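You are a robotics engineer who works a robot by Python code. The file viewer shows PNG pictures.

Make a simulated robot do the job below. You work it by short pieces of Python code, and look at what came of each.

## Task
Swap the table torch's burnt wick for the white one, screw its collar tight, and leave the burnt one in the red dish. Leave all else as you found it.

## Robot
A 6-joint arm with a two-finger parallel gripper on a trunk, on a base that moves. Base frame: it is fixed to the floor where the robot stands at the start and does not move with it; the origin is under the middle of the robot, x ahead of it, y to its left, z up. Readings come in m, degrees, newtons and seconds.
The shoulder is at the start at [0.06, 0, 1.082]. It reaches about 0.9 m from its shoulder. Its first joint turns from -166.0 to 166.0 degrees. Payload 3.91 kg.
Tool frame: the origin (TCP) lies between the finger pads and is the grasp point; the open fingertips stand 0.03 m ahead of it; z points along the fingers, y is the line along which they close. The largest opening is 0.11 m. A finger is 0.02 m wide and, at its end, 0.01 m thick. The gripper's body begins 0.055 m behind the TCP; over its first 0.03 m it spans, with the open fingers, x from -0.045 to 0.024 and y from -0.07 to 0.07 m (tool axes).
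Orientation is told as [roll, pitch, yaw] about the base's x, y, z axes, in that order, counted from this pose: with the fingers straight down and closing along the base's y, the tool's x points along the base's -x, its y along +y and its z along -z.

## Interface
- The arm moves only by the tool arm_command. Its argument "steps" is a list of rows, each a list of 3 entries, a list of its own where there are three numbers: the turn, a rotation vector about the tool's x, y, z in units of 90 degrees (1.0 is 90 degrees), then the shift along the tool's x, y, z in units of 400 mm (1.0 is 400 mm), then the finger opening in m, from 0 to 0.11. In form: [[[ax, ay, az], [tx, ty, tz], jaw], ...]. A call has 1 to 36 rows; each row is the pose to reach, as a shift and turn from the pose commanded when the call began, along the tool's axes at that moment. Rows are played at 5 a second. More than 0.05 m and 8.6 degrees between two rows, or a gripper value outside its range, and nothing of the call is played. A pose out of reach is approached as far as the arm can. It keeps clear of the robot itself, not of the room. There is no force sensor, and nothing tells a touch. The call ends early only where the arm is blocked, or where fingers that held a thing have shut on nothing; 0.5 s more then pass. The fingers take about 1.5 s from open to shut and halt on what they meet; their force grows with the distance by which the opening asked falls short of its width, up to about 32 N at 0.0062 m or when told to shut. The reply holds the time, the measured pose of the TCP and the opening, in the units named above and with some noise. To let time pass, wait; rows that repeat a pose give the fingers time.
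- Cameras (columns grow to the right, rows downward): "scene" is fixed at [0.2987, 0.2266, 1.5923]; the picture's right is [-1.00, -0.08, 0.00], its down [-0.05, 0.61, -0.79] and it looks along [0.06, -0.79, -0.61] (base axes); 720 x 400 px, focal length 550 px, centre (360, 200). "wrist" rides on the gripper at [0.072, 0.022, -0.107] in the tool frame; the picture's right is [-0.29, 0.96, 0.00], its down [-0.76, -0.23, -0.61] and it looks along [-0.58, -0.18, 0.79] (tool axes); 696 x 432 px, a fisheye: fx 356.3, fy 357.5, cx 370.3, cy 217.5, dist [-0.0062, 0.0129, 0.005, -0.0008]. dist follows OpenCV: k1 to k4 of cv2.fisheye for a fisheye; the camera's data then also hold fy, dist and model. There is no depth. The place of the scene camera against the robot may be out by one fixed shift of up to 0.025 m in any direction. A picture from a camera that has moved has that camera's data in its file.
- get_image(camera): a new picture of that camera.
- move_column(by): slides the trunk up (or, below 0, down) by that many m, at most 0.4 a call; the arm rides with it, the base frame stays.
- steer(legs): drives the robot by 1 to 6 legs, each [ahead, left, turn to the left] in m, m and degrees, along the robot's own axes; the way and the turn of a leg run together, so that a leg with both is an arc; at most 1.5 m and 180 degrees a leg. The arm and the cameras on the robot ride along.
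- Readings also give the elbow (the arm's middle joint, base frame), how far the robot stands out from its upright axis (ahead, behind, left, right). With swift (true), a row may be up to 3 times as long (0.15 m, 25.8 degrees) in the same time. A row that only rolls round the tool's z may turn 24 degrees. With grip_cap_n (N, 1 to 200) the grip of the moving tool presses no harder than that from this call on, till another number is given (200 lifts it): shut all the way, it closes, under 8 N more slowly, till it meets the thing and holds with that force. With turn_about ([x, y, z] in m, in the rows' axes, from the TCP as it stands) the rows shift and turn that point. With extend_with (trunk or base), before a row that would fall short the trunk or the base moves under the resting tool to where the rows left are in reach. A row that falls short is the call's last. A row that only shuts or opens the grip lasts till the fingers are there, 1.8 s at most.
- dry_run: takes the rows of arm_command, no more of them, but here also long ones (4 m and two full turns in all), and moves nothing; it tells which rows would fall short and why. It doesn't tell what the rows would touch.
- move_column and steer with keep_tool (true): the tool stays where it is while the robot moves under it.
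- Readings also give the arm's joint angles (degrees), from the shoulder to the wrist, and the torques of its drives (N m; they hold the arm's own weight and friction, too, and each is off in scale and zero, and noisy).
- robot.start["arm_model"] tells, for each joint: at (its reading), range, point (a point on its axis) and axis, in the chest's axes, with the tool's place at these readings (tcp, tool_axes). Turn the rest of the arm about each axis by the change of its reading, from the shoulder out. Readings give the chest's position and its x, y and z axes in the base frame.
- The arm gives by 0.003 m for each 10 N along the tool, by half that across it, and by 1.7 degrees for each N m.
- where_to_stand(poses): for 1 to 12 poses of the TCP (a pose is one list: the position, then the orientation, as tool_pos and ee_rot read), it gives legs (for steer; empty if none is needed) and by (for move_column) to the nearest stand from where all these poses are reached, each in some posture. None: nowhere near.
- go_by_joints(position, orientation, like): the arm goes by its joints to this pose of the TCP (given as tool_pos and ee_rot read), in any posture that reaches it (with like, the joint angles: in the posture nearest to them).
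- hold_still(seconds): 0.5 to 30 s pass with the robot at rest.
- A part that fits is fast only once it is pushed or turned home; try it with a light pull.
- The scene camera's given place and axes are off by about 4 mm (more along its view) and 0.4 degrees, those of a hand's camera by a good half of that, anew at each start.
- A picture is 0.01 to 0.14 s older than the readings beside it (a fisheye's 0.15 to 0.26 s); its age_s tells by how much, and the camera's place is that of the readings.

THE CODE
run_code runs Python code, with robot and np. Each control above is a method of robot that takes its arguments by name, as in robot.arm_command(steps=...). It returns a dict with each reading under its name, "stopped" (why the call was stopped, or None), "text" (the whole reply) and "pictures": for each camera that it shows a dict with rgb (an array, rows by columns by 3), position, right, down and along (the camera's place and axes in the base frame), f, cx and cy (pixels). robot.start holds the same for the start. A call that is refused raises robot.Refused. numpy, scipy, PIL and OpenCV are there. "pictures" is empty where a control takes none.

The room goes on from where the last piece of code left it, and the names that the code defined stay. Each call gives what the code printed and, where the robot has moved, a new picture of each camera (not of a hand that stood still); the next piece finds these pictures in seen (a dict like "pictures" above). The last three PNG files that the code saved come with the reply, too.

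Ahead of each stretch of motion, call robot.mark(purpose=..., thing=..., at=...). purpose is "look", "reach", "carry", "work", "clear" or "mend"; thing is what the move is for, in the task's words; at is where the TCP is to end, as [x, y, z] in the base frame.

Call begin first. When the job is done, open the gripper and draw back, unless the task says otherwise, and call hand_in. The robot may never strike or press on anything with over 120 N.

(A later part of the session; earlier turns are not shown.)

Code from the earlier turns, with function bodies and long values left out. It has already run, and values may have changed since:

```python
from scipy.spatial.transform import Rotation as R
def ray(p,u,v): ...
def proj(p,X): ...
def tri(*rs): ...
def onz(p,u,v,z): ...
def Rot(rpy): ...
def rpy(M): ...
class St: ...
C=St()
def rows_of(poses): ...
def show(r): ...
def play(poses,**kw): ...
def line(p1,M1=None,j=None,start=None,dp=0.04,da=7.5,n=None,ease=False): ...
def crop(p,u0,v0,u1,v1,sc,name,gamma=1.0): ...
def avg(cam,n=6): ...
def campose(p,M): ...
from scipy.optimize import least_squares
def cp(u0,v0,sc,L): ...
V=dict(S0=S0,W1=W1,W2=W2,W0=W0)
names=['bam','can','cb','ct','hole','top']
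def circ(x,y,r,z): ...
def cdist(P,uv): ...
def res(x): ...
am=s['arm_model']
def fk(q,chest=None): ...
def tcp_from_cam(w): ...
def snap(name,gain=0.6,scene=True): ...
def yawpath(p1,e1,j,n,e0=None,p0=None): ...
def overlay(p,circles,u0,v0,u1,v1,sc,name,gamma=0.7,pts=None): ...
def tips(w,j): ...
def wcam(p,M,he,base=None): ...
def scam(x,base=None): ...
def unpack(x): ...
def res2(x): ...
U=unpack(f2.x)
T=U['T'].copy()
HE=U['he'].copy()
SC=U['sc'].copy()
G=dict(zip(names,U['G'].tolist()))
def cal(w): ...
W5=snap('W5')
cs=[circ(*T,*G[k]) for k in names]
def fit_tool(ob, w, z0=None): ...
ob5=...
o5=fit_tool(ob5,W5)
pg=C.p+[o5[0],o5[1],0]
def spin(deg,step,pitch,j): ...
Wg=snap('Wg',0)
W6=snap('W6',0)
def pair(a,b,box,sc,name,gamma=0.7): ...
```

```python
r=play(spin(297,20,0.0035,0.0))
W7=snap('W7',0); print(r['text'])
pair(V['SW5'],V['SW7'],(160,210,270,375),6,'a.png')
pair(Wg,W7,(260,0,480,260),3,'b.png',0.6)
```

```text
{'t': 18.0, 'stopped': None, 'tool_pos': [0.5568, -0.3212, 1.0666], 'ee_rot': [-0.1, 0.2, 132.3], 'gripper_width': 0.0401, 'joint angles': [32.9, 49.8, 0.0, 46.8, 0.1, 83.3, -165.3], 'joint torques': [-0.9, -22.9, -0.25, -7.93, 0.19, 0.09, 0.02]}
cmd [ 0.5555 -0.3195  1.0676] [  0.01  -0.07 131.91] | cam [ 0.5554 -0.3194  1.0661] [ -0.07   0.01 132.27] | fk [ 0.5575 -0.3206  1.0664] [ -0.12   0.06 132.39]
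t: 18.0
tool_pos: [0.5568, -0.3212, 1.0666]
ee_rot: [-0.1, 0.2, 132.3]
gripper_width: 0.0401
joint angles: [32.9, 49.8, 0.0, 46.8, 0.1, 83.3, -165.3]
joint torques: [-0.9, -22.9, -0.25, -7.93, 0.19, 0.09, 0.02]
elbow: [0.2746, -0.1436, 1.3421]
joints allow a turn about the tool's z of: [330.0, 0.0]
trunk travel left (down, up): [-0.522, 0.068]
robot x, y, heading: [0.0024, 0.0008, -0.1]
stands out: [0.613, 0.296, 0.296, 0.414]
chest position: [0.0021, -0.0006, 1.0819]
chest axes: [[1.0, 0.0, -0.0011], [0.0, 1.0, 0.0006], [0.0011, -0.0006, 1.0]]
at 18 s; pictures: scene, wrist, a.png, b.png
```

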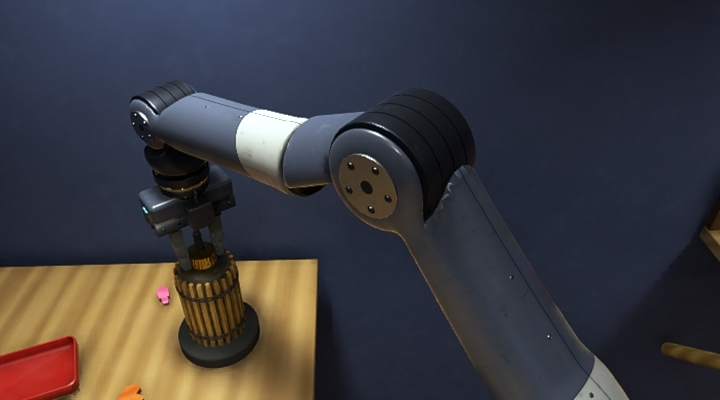

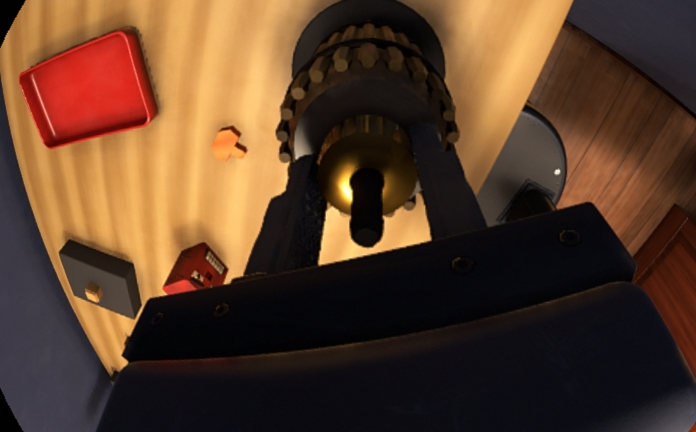

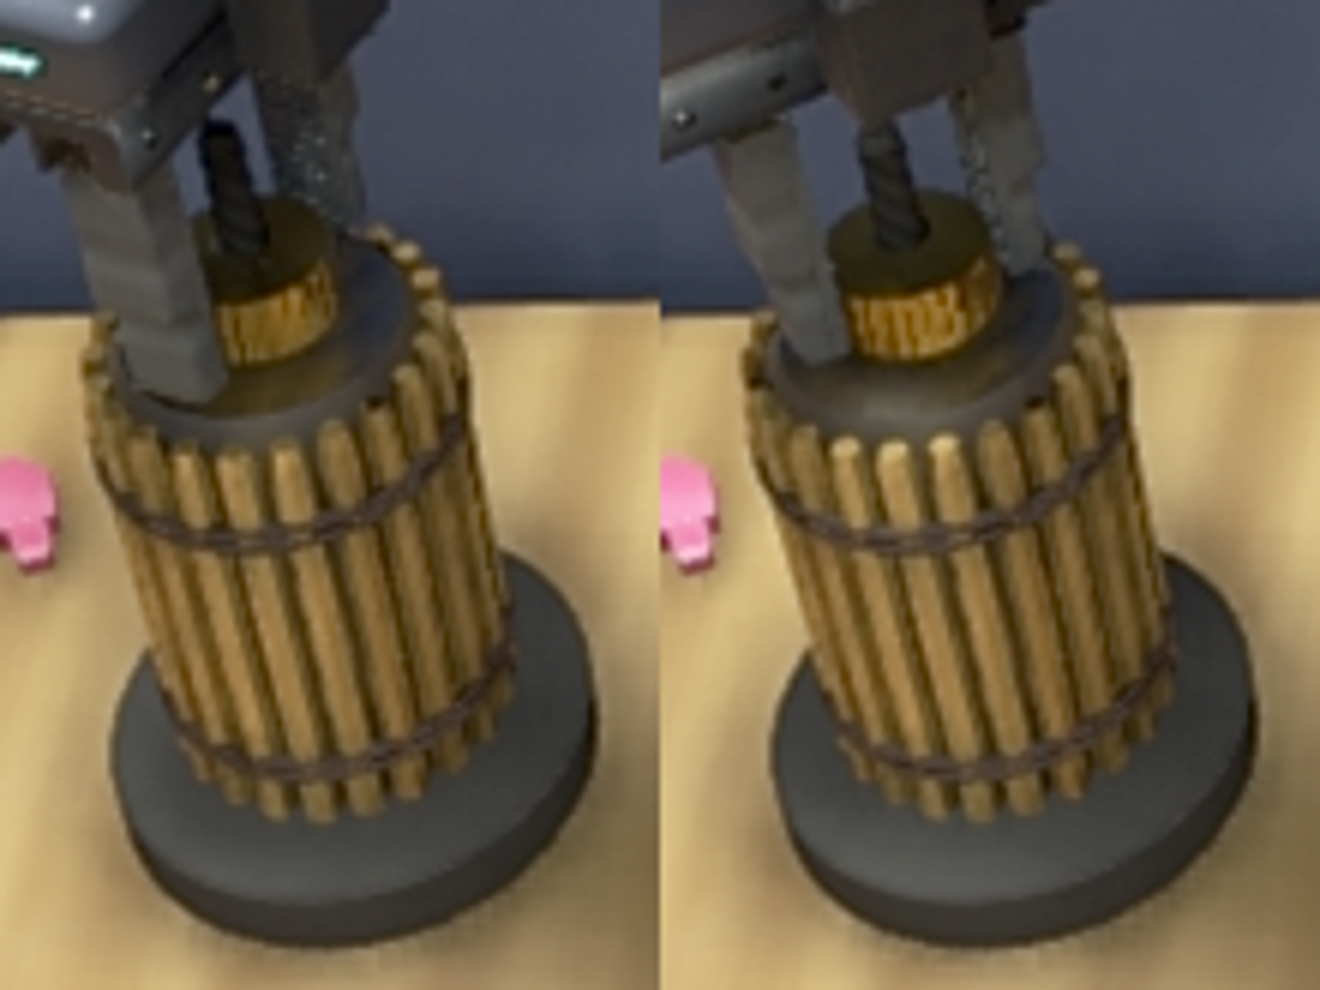

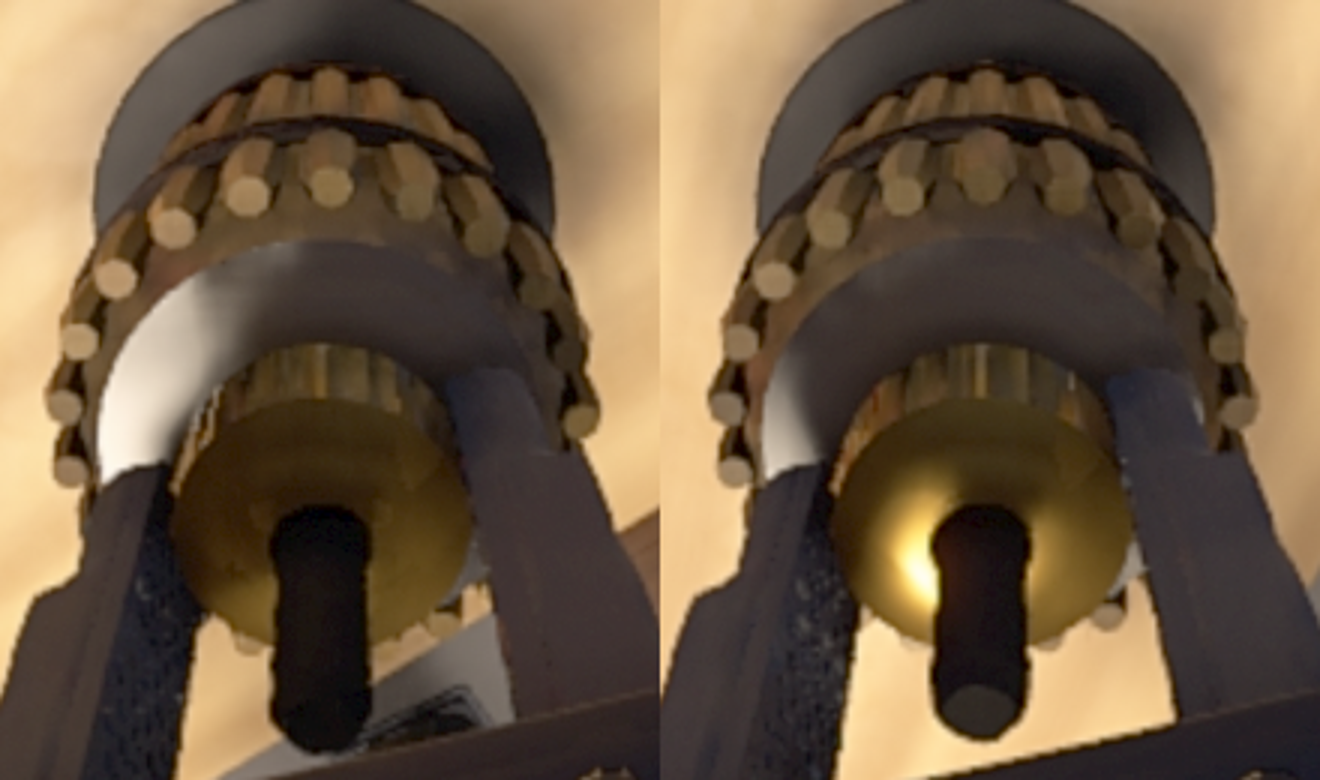

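```python
def spin2(deg,step,dz,j,p0=None):
    n=int(np.ceil(abs(deg)/step-1e-9)); p0=C.p if p0 is None else p0
    return [(p0-C.R[:,2]*dz*k/n,C.R@R.from_rotvec([0,0,-np.radians(deg*k/n)]).as_matrix(),j) for k in range(1,n+1)]
p1=C.p+[0,0,-0.0012]
P=[(p1,C.R,0.052),(p1,C.R,0.052),(p1,C.R,0.052)][:1]
r=play([(C.p,C.R,0.052)]+spin2(-327,23.5,-0.0012,0.052)+[(spin2(-327,23.5,-0.0012,0.052)[-1][0],spin2(-327,23.5,-0.0012,0.052)[-1][1],0.0)])
W8=snap('W8',0)
r=play(spin2(163,21,0.0009+0.0012,0.0))
W9=snap('W9',0)
pair(V['SW8'],V['SW9'],(160,210,270,375),6,'a.png')
pair(W8,W9,(260,0,480,260),3,'b.png',0.6)
```

```text
{'t': 22.6, 'stopped': None, 'tool_pos': [0.5551, -0.3203, 1.0667], 'ee_rot': [-0.1, 0.2, 164.9], 'gripper_width': 0.0395, 'joint angles': [33.0, 49.7, 0.0, 47.0, 0.1, 83.2, 162.1], 'joint torques': [0.64, -21.73, -0.21, -7.58, -0.21, -0.32, 0.11]}
cmd [ 0.5555 -0.3195  1.0664] [ -0.03  -0.06 164.91] | cam [ 0.5529 -0.3189  1.068 ] [ -0.04   0.23 164.9 ] | fk [ 0.5562 -0.3207  1.0662] [ -0.07   0.11 164.89]
{'t': 24.6, 'stopped': None, 'tool_pos': [0.5568, -0.3208, 1.0675], 'ee_rot': [0.0, 0.1, -31.8], 'gripper_width': 0.0395, 'joint angles': [32.9, 49.8, 0.0, 46.5, 0.0, 83.7, -1.1], 'joint torques': [0.07, -22.58, -0.02, -6.81, 0.06, 0.77, 0.06]}
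cmd [ 0.5555 -0.3195  1.0685] [  0.01   0.07 -32.09] | cam [ 0.5554 -0.3213  1.0669] [  0.04   0.02 -31.88] | fk [ 0.5574 -0.3208  1.0681] [ -0.     0.01 -31.8 ]
at 25 s; pictures: scene, wrist, a.png, b.png
```

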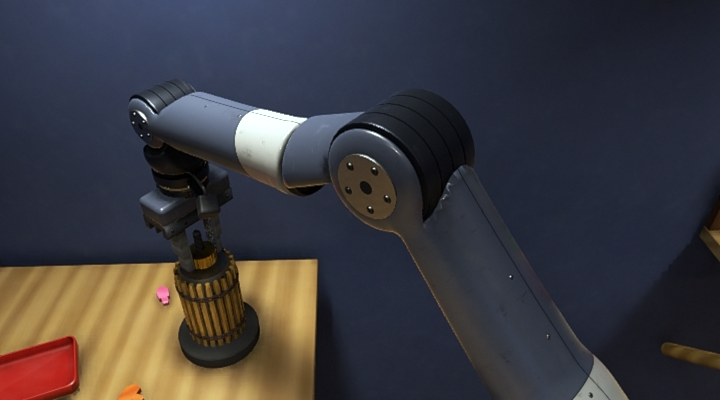

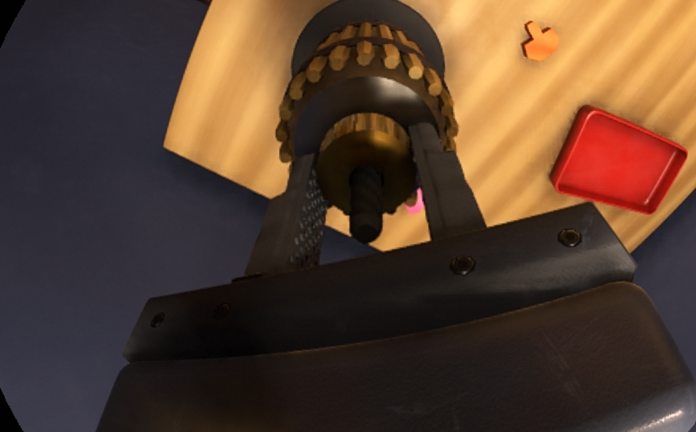

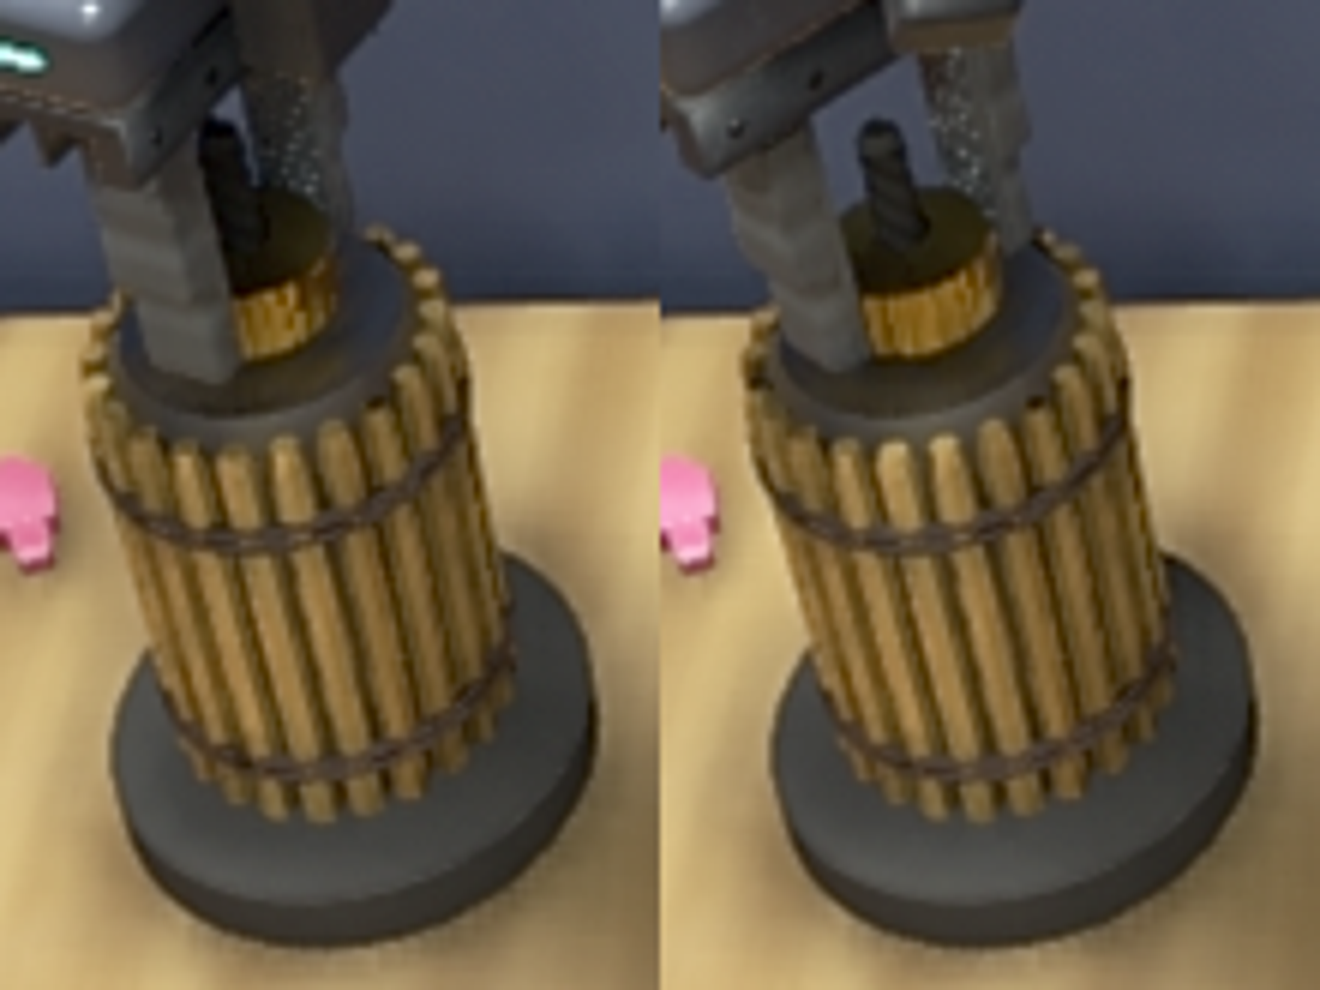

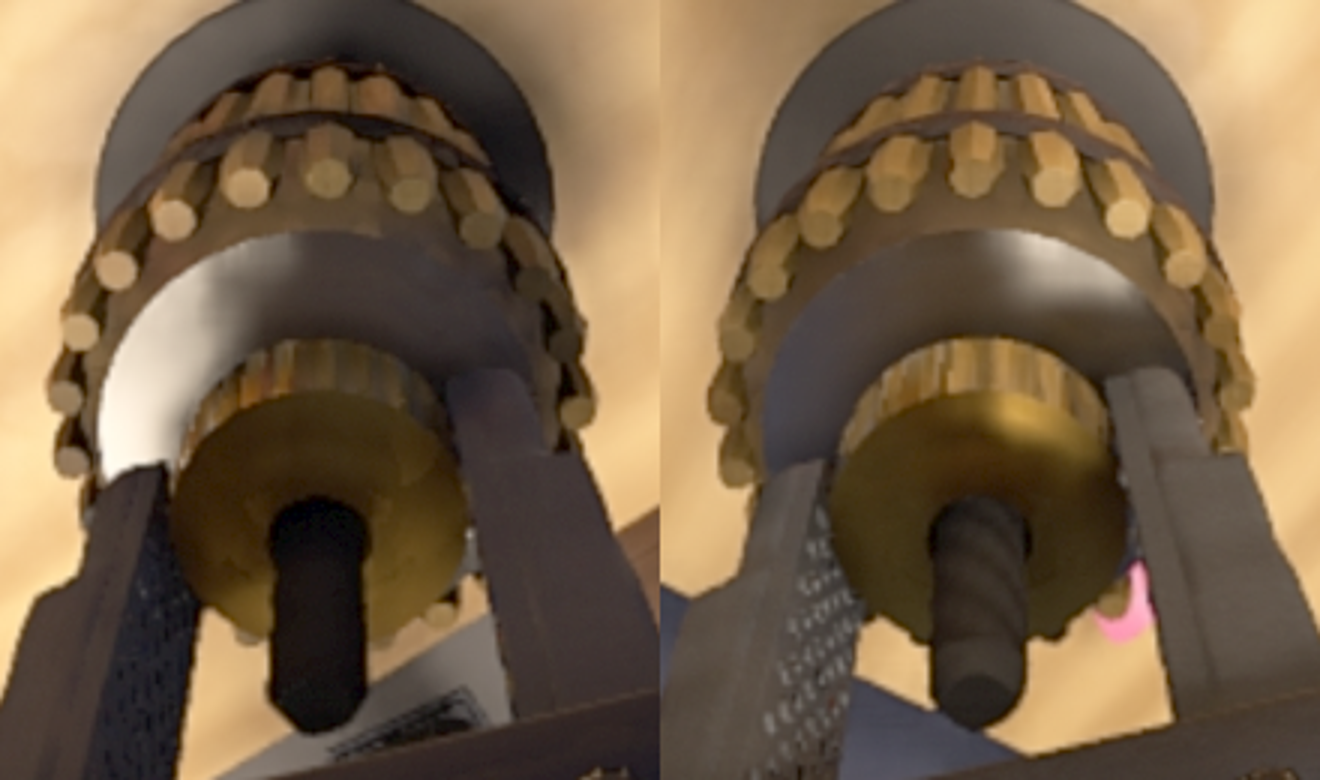

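```python
r=play(spin2(164,21,0.0009+0.0008,0.0))
W10=snap('W10',0)
pair(V['SW9'],V['SW10'],(160,210,270,375),6,'a.png')
pair(W9,W10,(260,0,480,260),3,'b.png',0.6)
```

```text
{'t': 26.7, 'stopped': None, 'tool_pos': [0.5554, -0.3204, 1.0684], 'ee_rot': [0.0, 0.0, 131.9], 'gripper_width': 0.0395, 'joint angles': [32.9, 49.6, 0.0, 46.7, 0.0, 83.6, -164.9], 'joint torques': [-0.13, -24.3, -0.19, -9.98, 0.09, -0.27, 0.12]}
cmd [ 0.5555 -0.3195  1.0702] [  0.01  -0.07 131.91] | cam [ 0.5541 -0.3201  1.068 ] [  0.02   0.01 132.06] | fk [ 0.5567 -0.3204  1.0689] [ -0.02   0.08 132.  ]
at 27 s; pictures: scene, wrist, a.png, b.png
```

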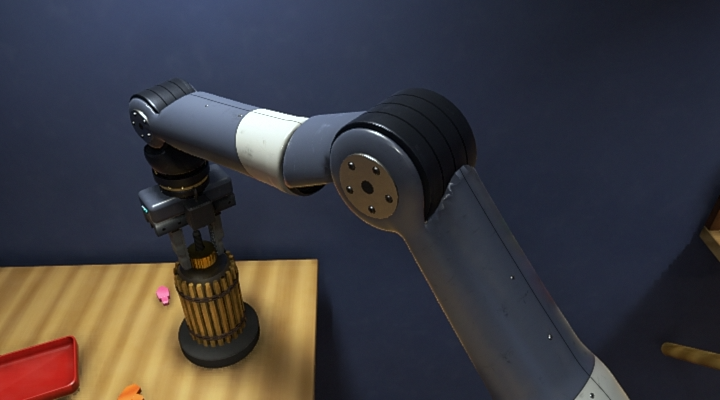

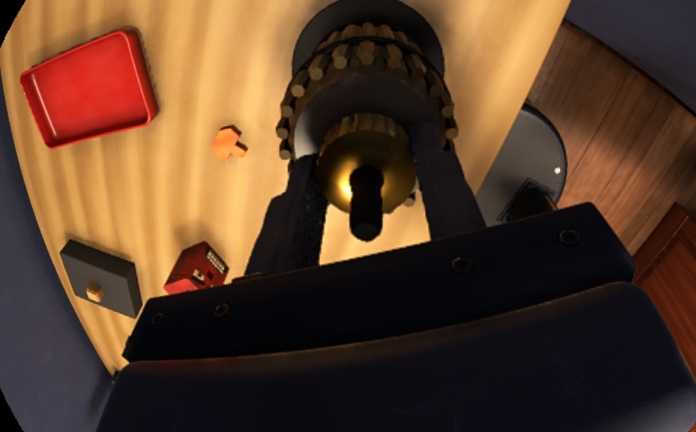

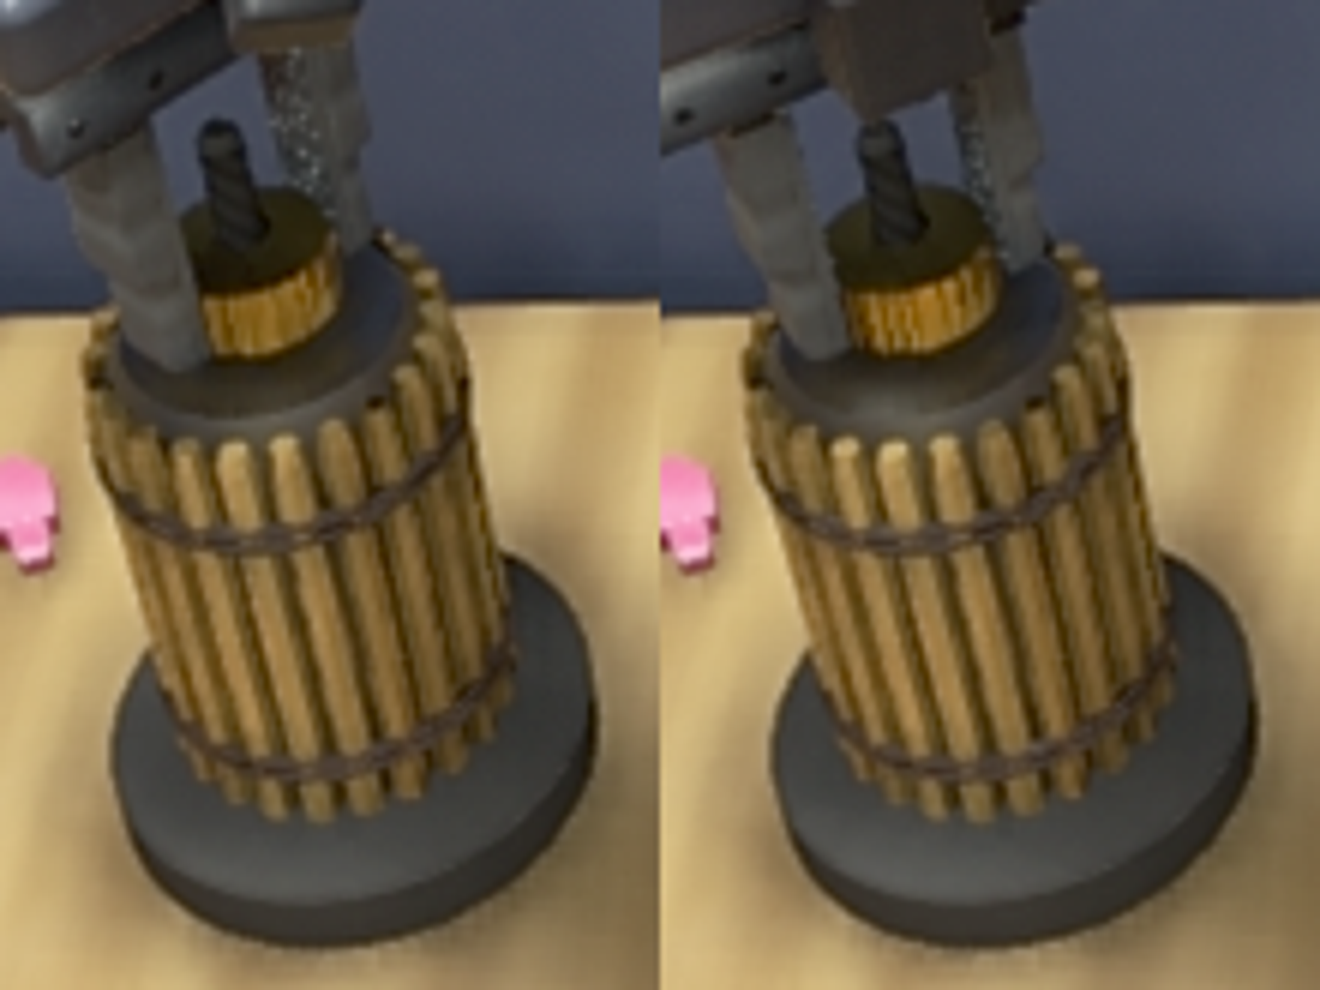

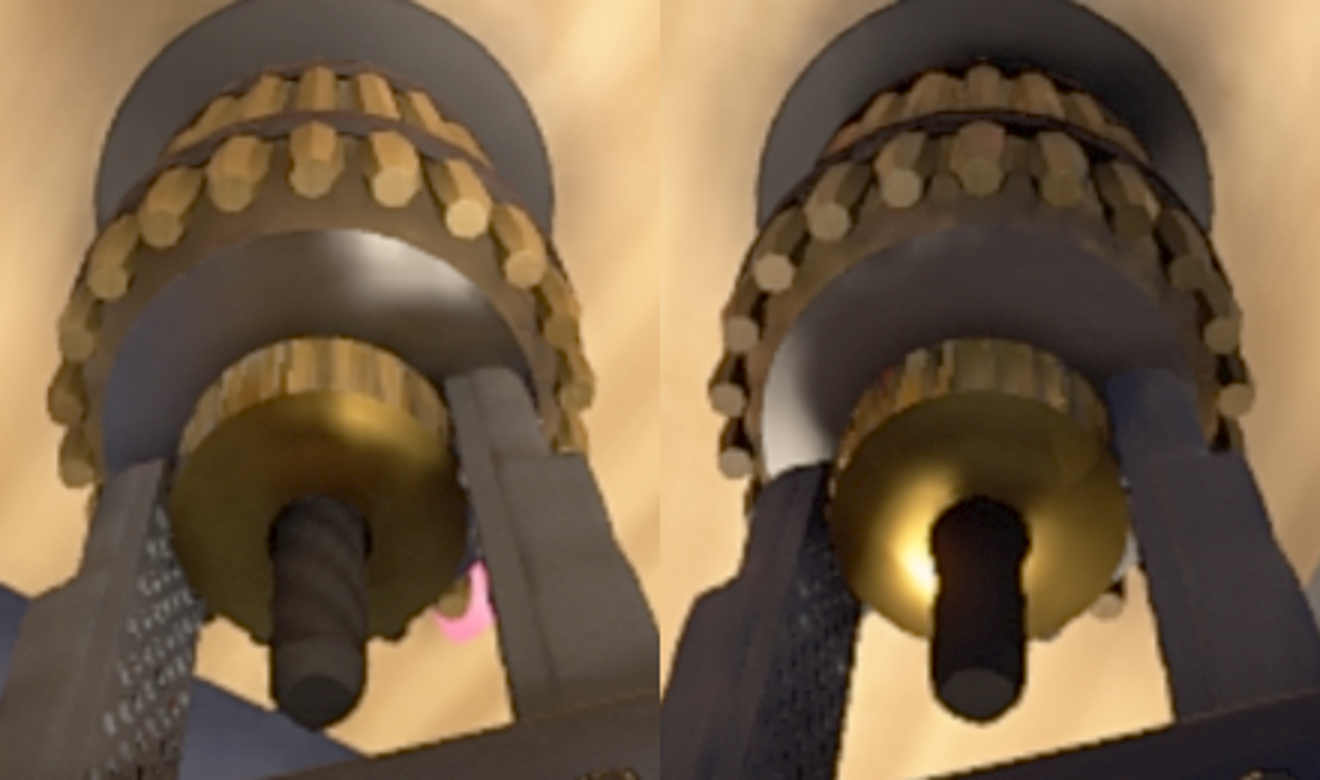

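```python
def chain(q):
    Q=np.eye(3);t=np.zeros(3);out=[]
    for i in range(7):
        a=np.array(am['axis'][i]);o=np.array(am['point'][i])
        if not a.any(): out.append((Q@o+t,np.zeros(3)));continue
        a=a/np.linalg.norm(a);out.append((Q@o+t,Q@a))
        Qi=R.from_rotvec(a*np.radians(q[i]-am['at'][i])).as_matrix()
        t=Q@(o-Qi@o)+t;Q=Q@Qi
    return out,Q@np.array(am['tcp'])+t,Q@np.array(am['tool_axes']).T
def force(r,tau0,off=0.025):
    ch,p,M=chain(r['joint angles']);p=p+M[:,2]*off
    J=np.array([np.cross(a,p-o) for o,a in ch]);w=np.array([0.4,0.4,0,1,3,3,0])
    return np.linalg.lstsq(J*w[:,None],-(np.array(r['joint torques'])-tau0)*w,rcond=None)[0]
tau0=np.array([0,-21.0,-0.2,-7.3,0,0,0.07])
for k in ('W5','Wg','W6','W7','W8','W9','W10'): print(k,force(V[k]['r'],tau0).round(1))
def regrip(deg,dz,j=0.052):
    P=spin2(deg,23.5,dz,j); return play([(C.p,C.R,j)]+P+[(P[-1][0],P[-1][1],0.0)])
r=regrip(-327,-0.002); print(force(r,tau0).round(1))
r=play(spin2(110,22,0.0006+0.002,0.0)); print(force(r,tau0).round(1))
W11=snap('W11',0)
pair(V['SW10'],V['SW11'],(160,210,270,375),6,'a.png')
pair(W10,W11,(260,0,480,260),3,'b.png',0.6)
```

```text
W5 [-0.1 -0.   0.4]
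Wg [ 0.9 -2.5 -1.5]
W6 [ 0.3 -2.7 -1. ]
W7 [-0.1 -1.  -2.6]
W8 [-0.6  1.5 -0.2]
W9 [ 2.8 -2.1 -2. ]
W10 [-1.3  0.4 -6.5]
{'t': 31.2, 'stopped': None, 'tool_pos': [0.5558, -0.3208, 1.0686], 'ee_rot': [-0.1, -0.1, 164.9], 'gripper_width': 0.0395, 'joint angles': [32.9, 49.9, 0.0, 46.3, 0.1, 83.9, 162.2], 'joint torques': [-1.07, -19.52, -0.09, -5.92, 0.18, 0.39, 0.13]}
[ 1.  -1.7  2.6]
{'t': 32.6, 'stopped': None, 'tool_pos': [0.5553, -0.3209, 1.0697], 'ee_rot': [-0.2, -0.1, -85.0], 'gripper_width': 0.0395, 'joint angles': [32.8, 49.7, 0.0, 46.4, -0.2, 83.8, 52.2], 'joint torques': [-0.92, -22.53, -0.06, -7.83, 0.28, 0.24, 0.11]}
[ 0.2 -1.6 -2.6]
cmd [ 0.5555 -0.3195  1.0708] [ -0.05   0.05 -85.09] | cam [ 0.5536 -0.321   1.0692] [ -0.16  -0.09 -84.96] | fk [ 0.5575 -0.3206  1.0696] [ -0.05  -0.21 -84.98]
at 33 s; pictures: scene, wrist, a.png, b.png
```

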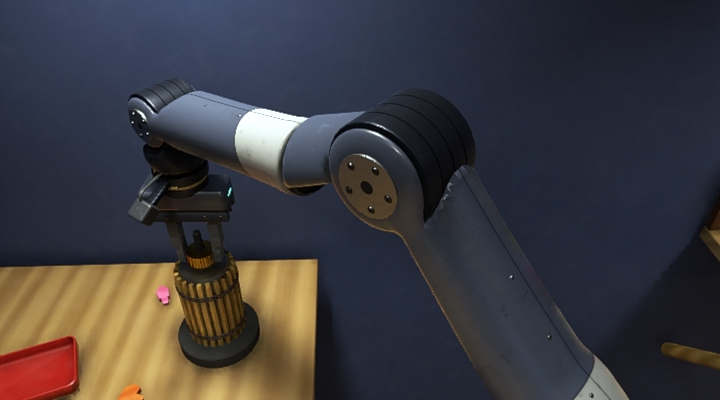

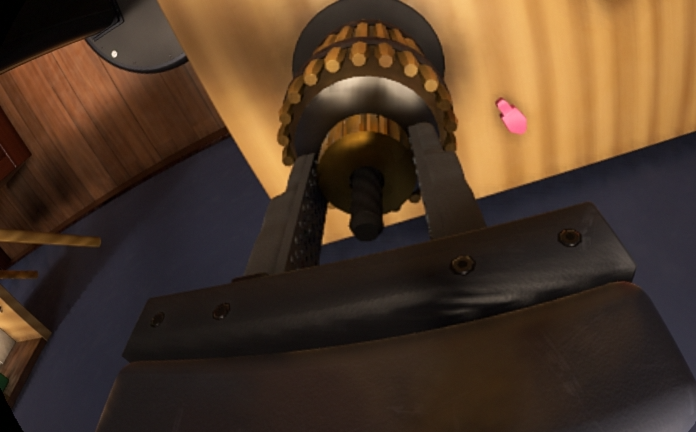

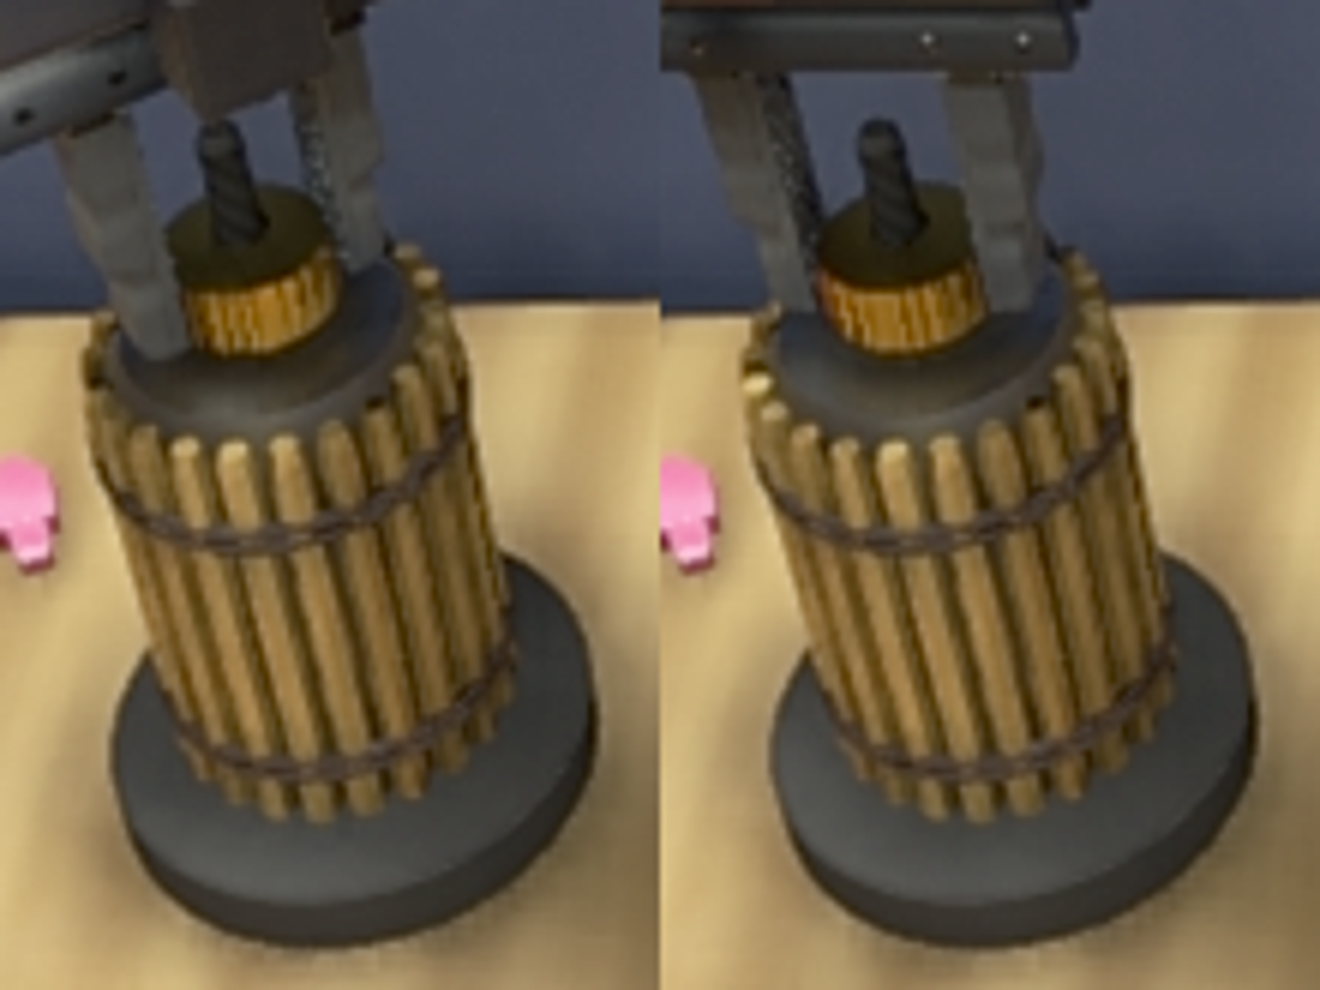

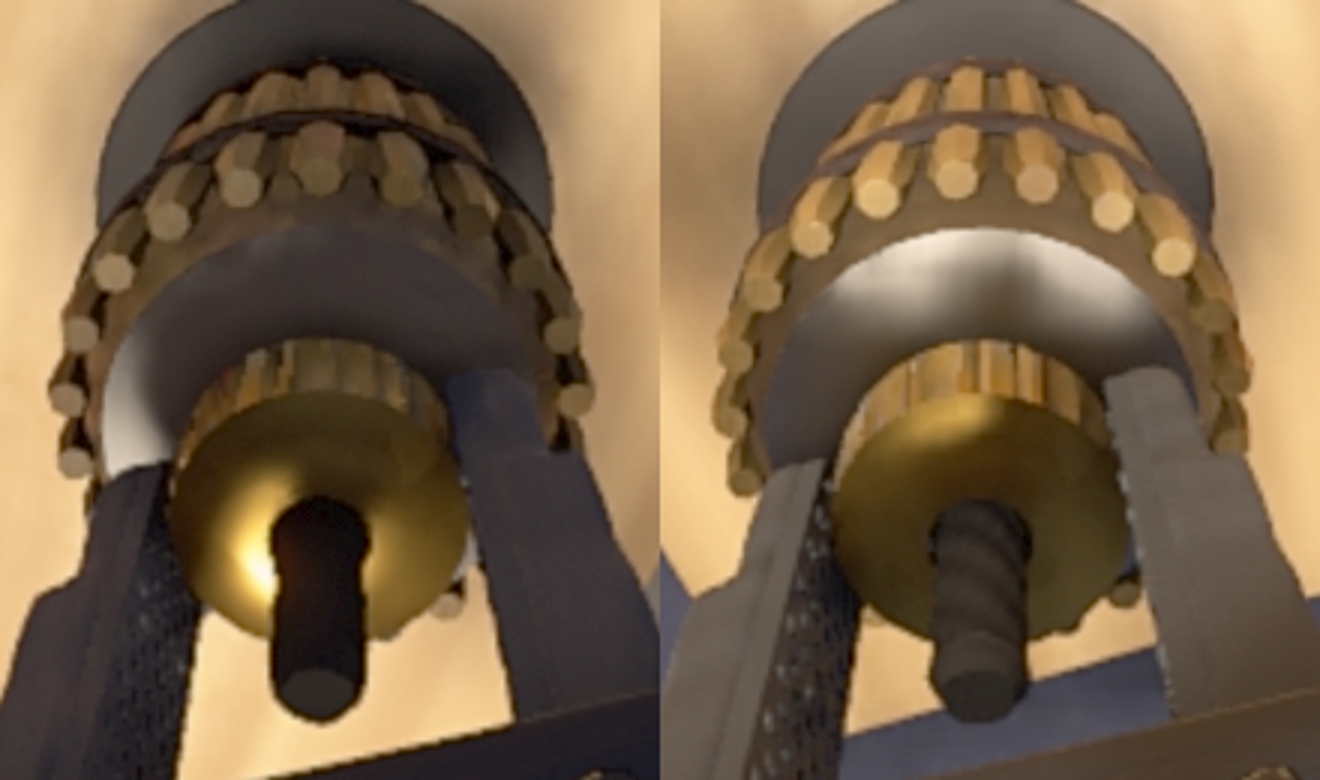

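```python
r=play(spin2(109,22,0.0006+0.001,0.0)); F=force(r,tau0);print(F.round(1))
if F[2]<-3.5:
    r=play(spin2(108,22,0.0006,0.0)); F=force(r,tau0);print(F.round(1))
W12=snap('W12',0)
pair(V['SW11'],V['SW12'],(160,210,270,375),6,'a.png')
pair(W11,W12,(260,0,480,260),3,'b.png',0.6)
```

```text
{'t': 34.1, 'stopped': None, 'tool_pos': [0.5565, -0.3204, 1.07], 'ee_rot': [-0.2, -0.1, 24.2], 'gripper_width': 0.0395, 'joint angles': [33.0, 49.6, 0.0, 46.5, 0.0, 83.7, -57.0], 'joint torques': [-0.07, -24.52, -0.17, -9.98, 0.0, -0.24, 0.1]}
[-0.9  0.6 -6.7]
{'t': 35.5, 'stopped': None, 'tool_pos': [0.5563, -0.3211, 1.07], 'ee_rot': [-0.2, -0.1, 132.1], 'gripper_width': 0.0395, 'joint angles': [33.0, 49.7, 0.0, 46.2, 0.1, 84.1, -165.1], 'joint torques': [-1.13, -24.38, -0.09, -9.59, 0.29, 0.05, 0.11]}
[-0.6 -1.2 -6.6]
cmd [ 0.5555 -0.3195  1.073 ] [  0.01  -0.07 131.91] | cam [ 0.5549 -0.3189  1.0709] [ -0.05  -0.12 132.1 ] | fk [ 0.5569 -0.3216  1.0708] [ -0.09  -0.04 132.09]
at 36 s; pictures: scene, wrist, a.png, b.png
```

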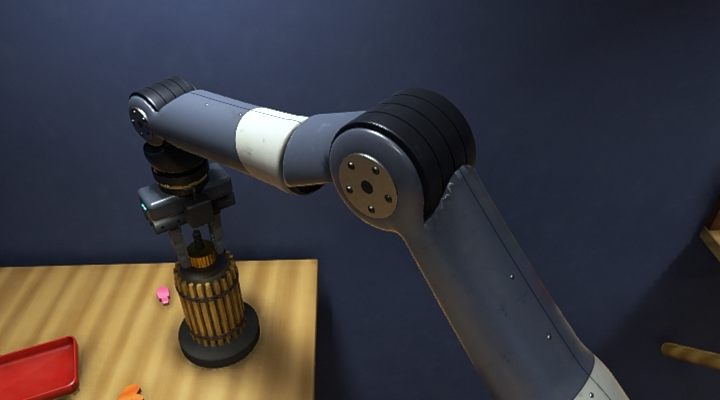

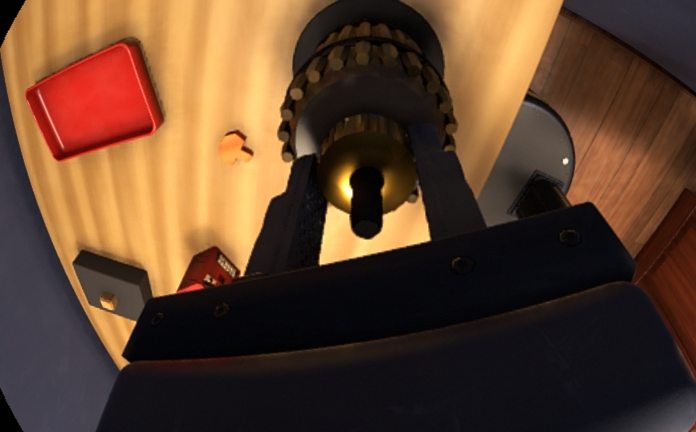

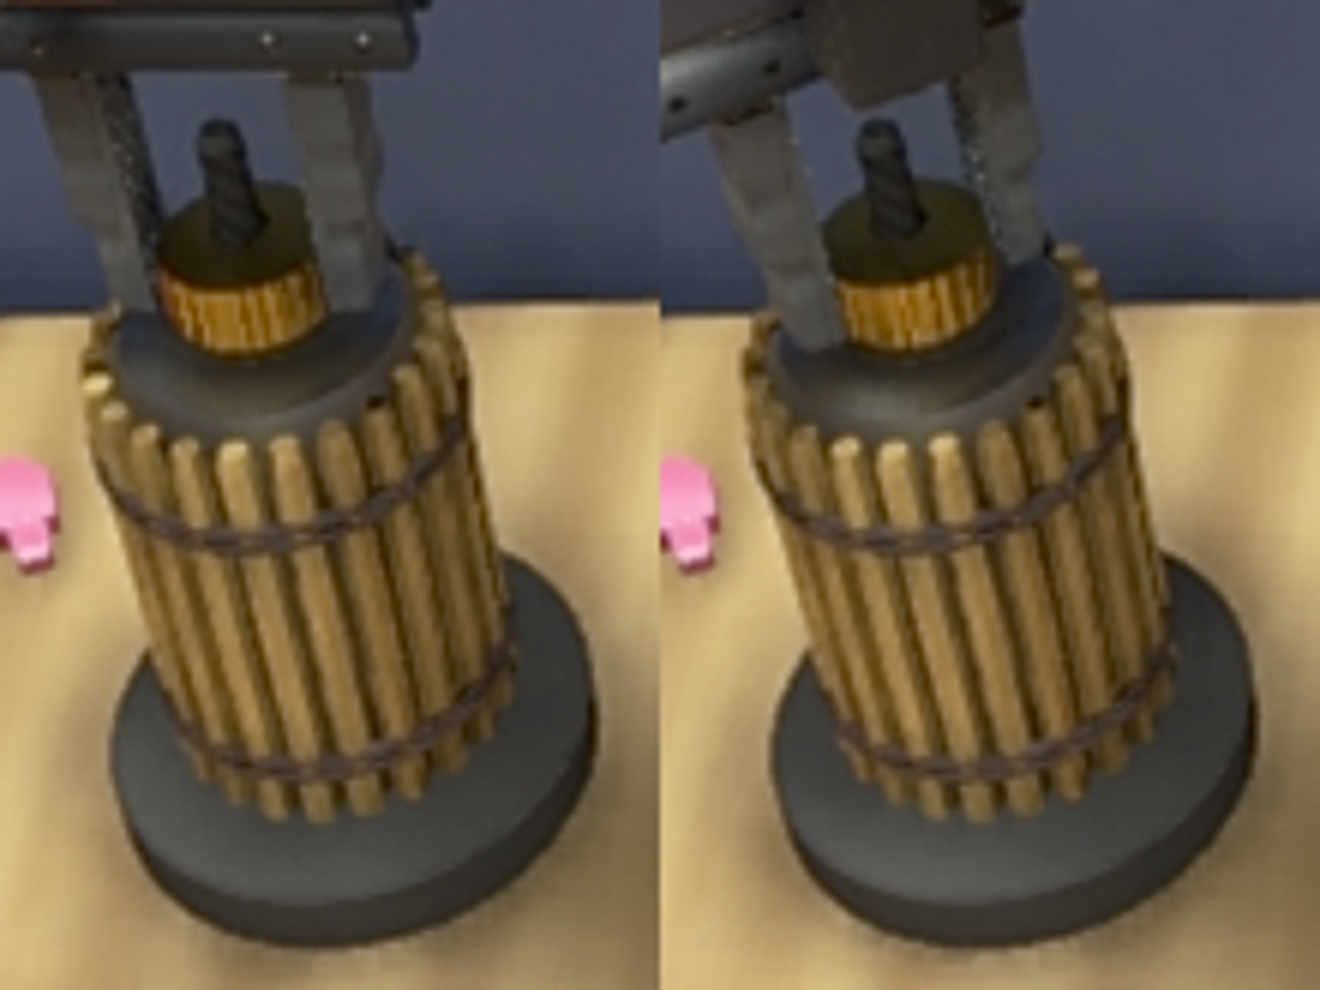

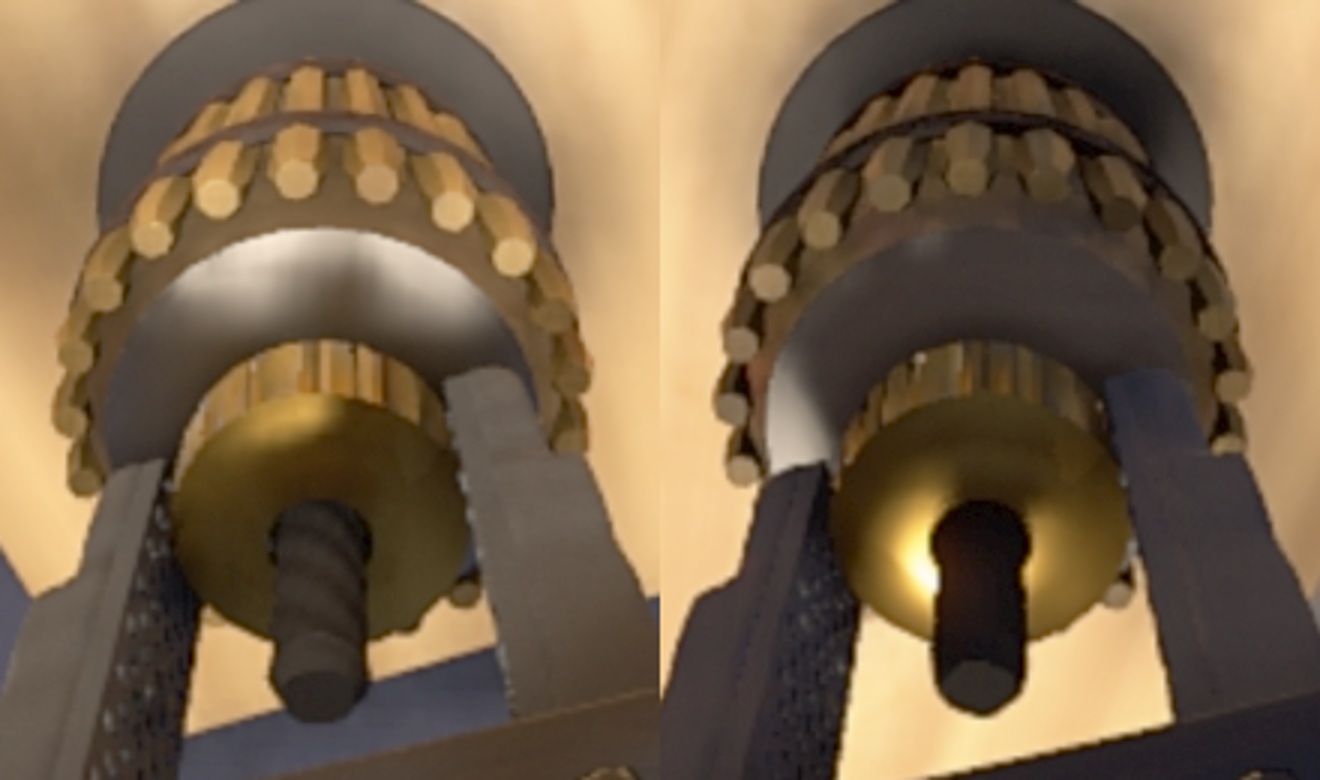

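```python
r=regrip(-327,-0.0028); print(force(r,tau0).round(1))
tot=981
for k in range(3):
    r=play(spin2(109,22,0.0006+(0.0028 if k==0 else 0),0.0)); F=force(r,tau0);tot+=109;print(tot,F.round(1))
    if F[2]>-3.0: break
def settle(t=0.5):
    r=robot.hold_still(seconds=t);C.last=r;show(r);return r
settle()
W13=snap('W13',0)
pair(V['SW12'],V['SW13'],(160,210,270,375),6,'a.png')
pair(W12,W13,(260,0,480,260),3,'b.png',0.6)
```

```text
{'t': 40.2, 'stopped': None, 'tool_pos': [0.5556, -0.3211, 1.0702], 'ee_rot': [-0.1, -0.1, 165.0], 'gripper_width': 0.0401, 'joint angles': [32.9, 49.7, 0.0, 46.4, 0.0, 84.0, 162.1], 'joint torques': [-1.77, -20.85, -0.24, -7.86, 0.46, -0.21, 0.08]}
[-2.  -1.2 -0.4]
{'t': 41.7, 'stopped': None, 'tool_pos': [0.556, -0.3204, 1.072], 'ee_rot': [0.0, -0.3, -85.8], 'gripper_width': 0.0401, 'joint angles': [32.8, 49.5, 0.0, 46.3, -0.3, 84.1, 53.1], 'joint torques': [-1.86, -21.67, -0.31, -6.76, 0.39, 0.47, 0.08]}
1090 [ 0.8 -2.7 -0.6]
{'t': 42.2, 'stopped': None, 'tool_pos': [0.556, -0.3204, 1.072], 'ee_rot': [-0.2, -0.4, -85.9], 'gripper_width': 0.0401, 'joint angles': [32.8, 49.5, 0.0, 46.3, -0.3, 84.1, 53.1], 'joint torques': [-1.44, -21.11, -0.15, -6.97, 0.48, 0.49, 0.1]}
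cmd [ 0.5555 -0.3195  1.0736] [ -0.05   0.05 -86.09] | cam [ 0.5545 -0.3205  1.0727] [ -0.09  -0.33 -85.8 ] | fk [ 0.5567 -0.3207  1.0723] [ -0.11  -0.29 -85.87]
at 42 s; pictures: scene, wrist, a.png, b.png
```

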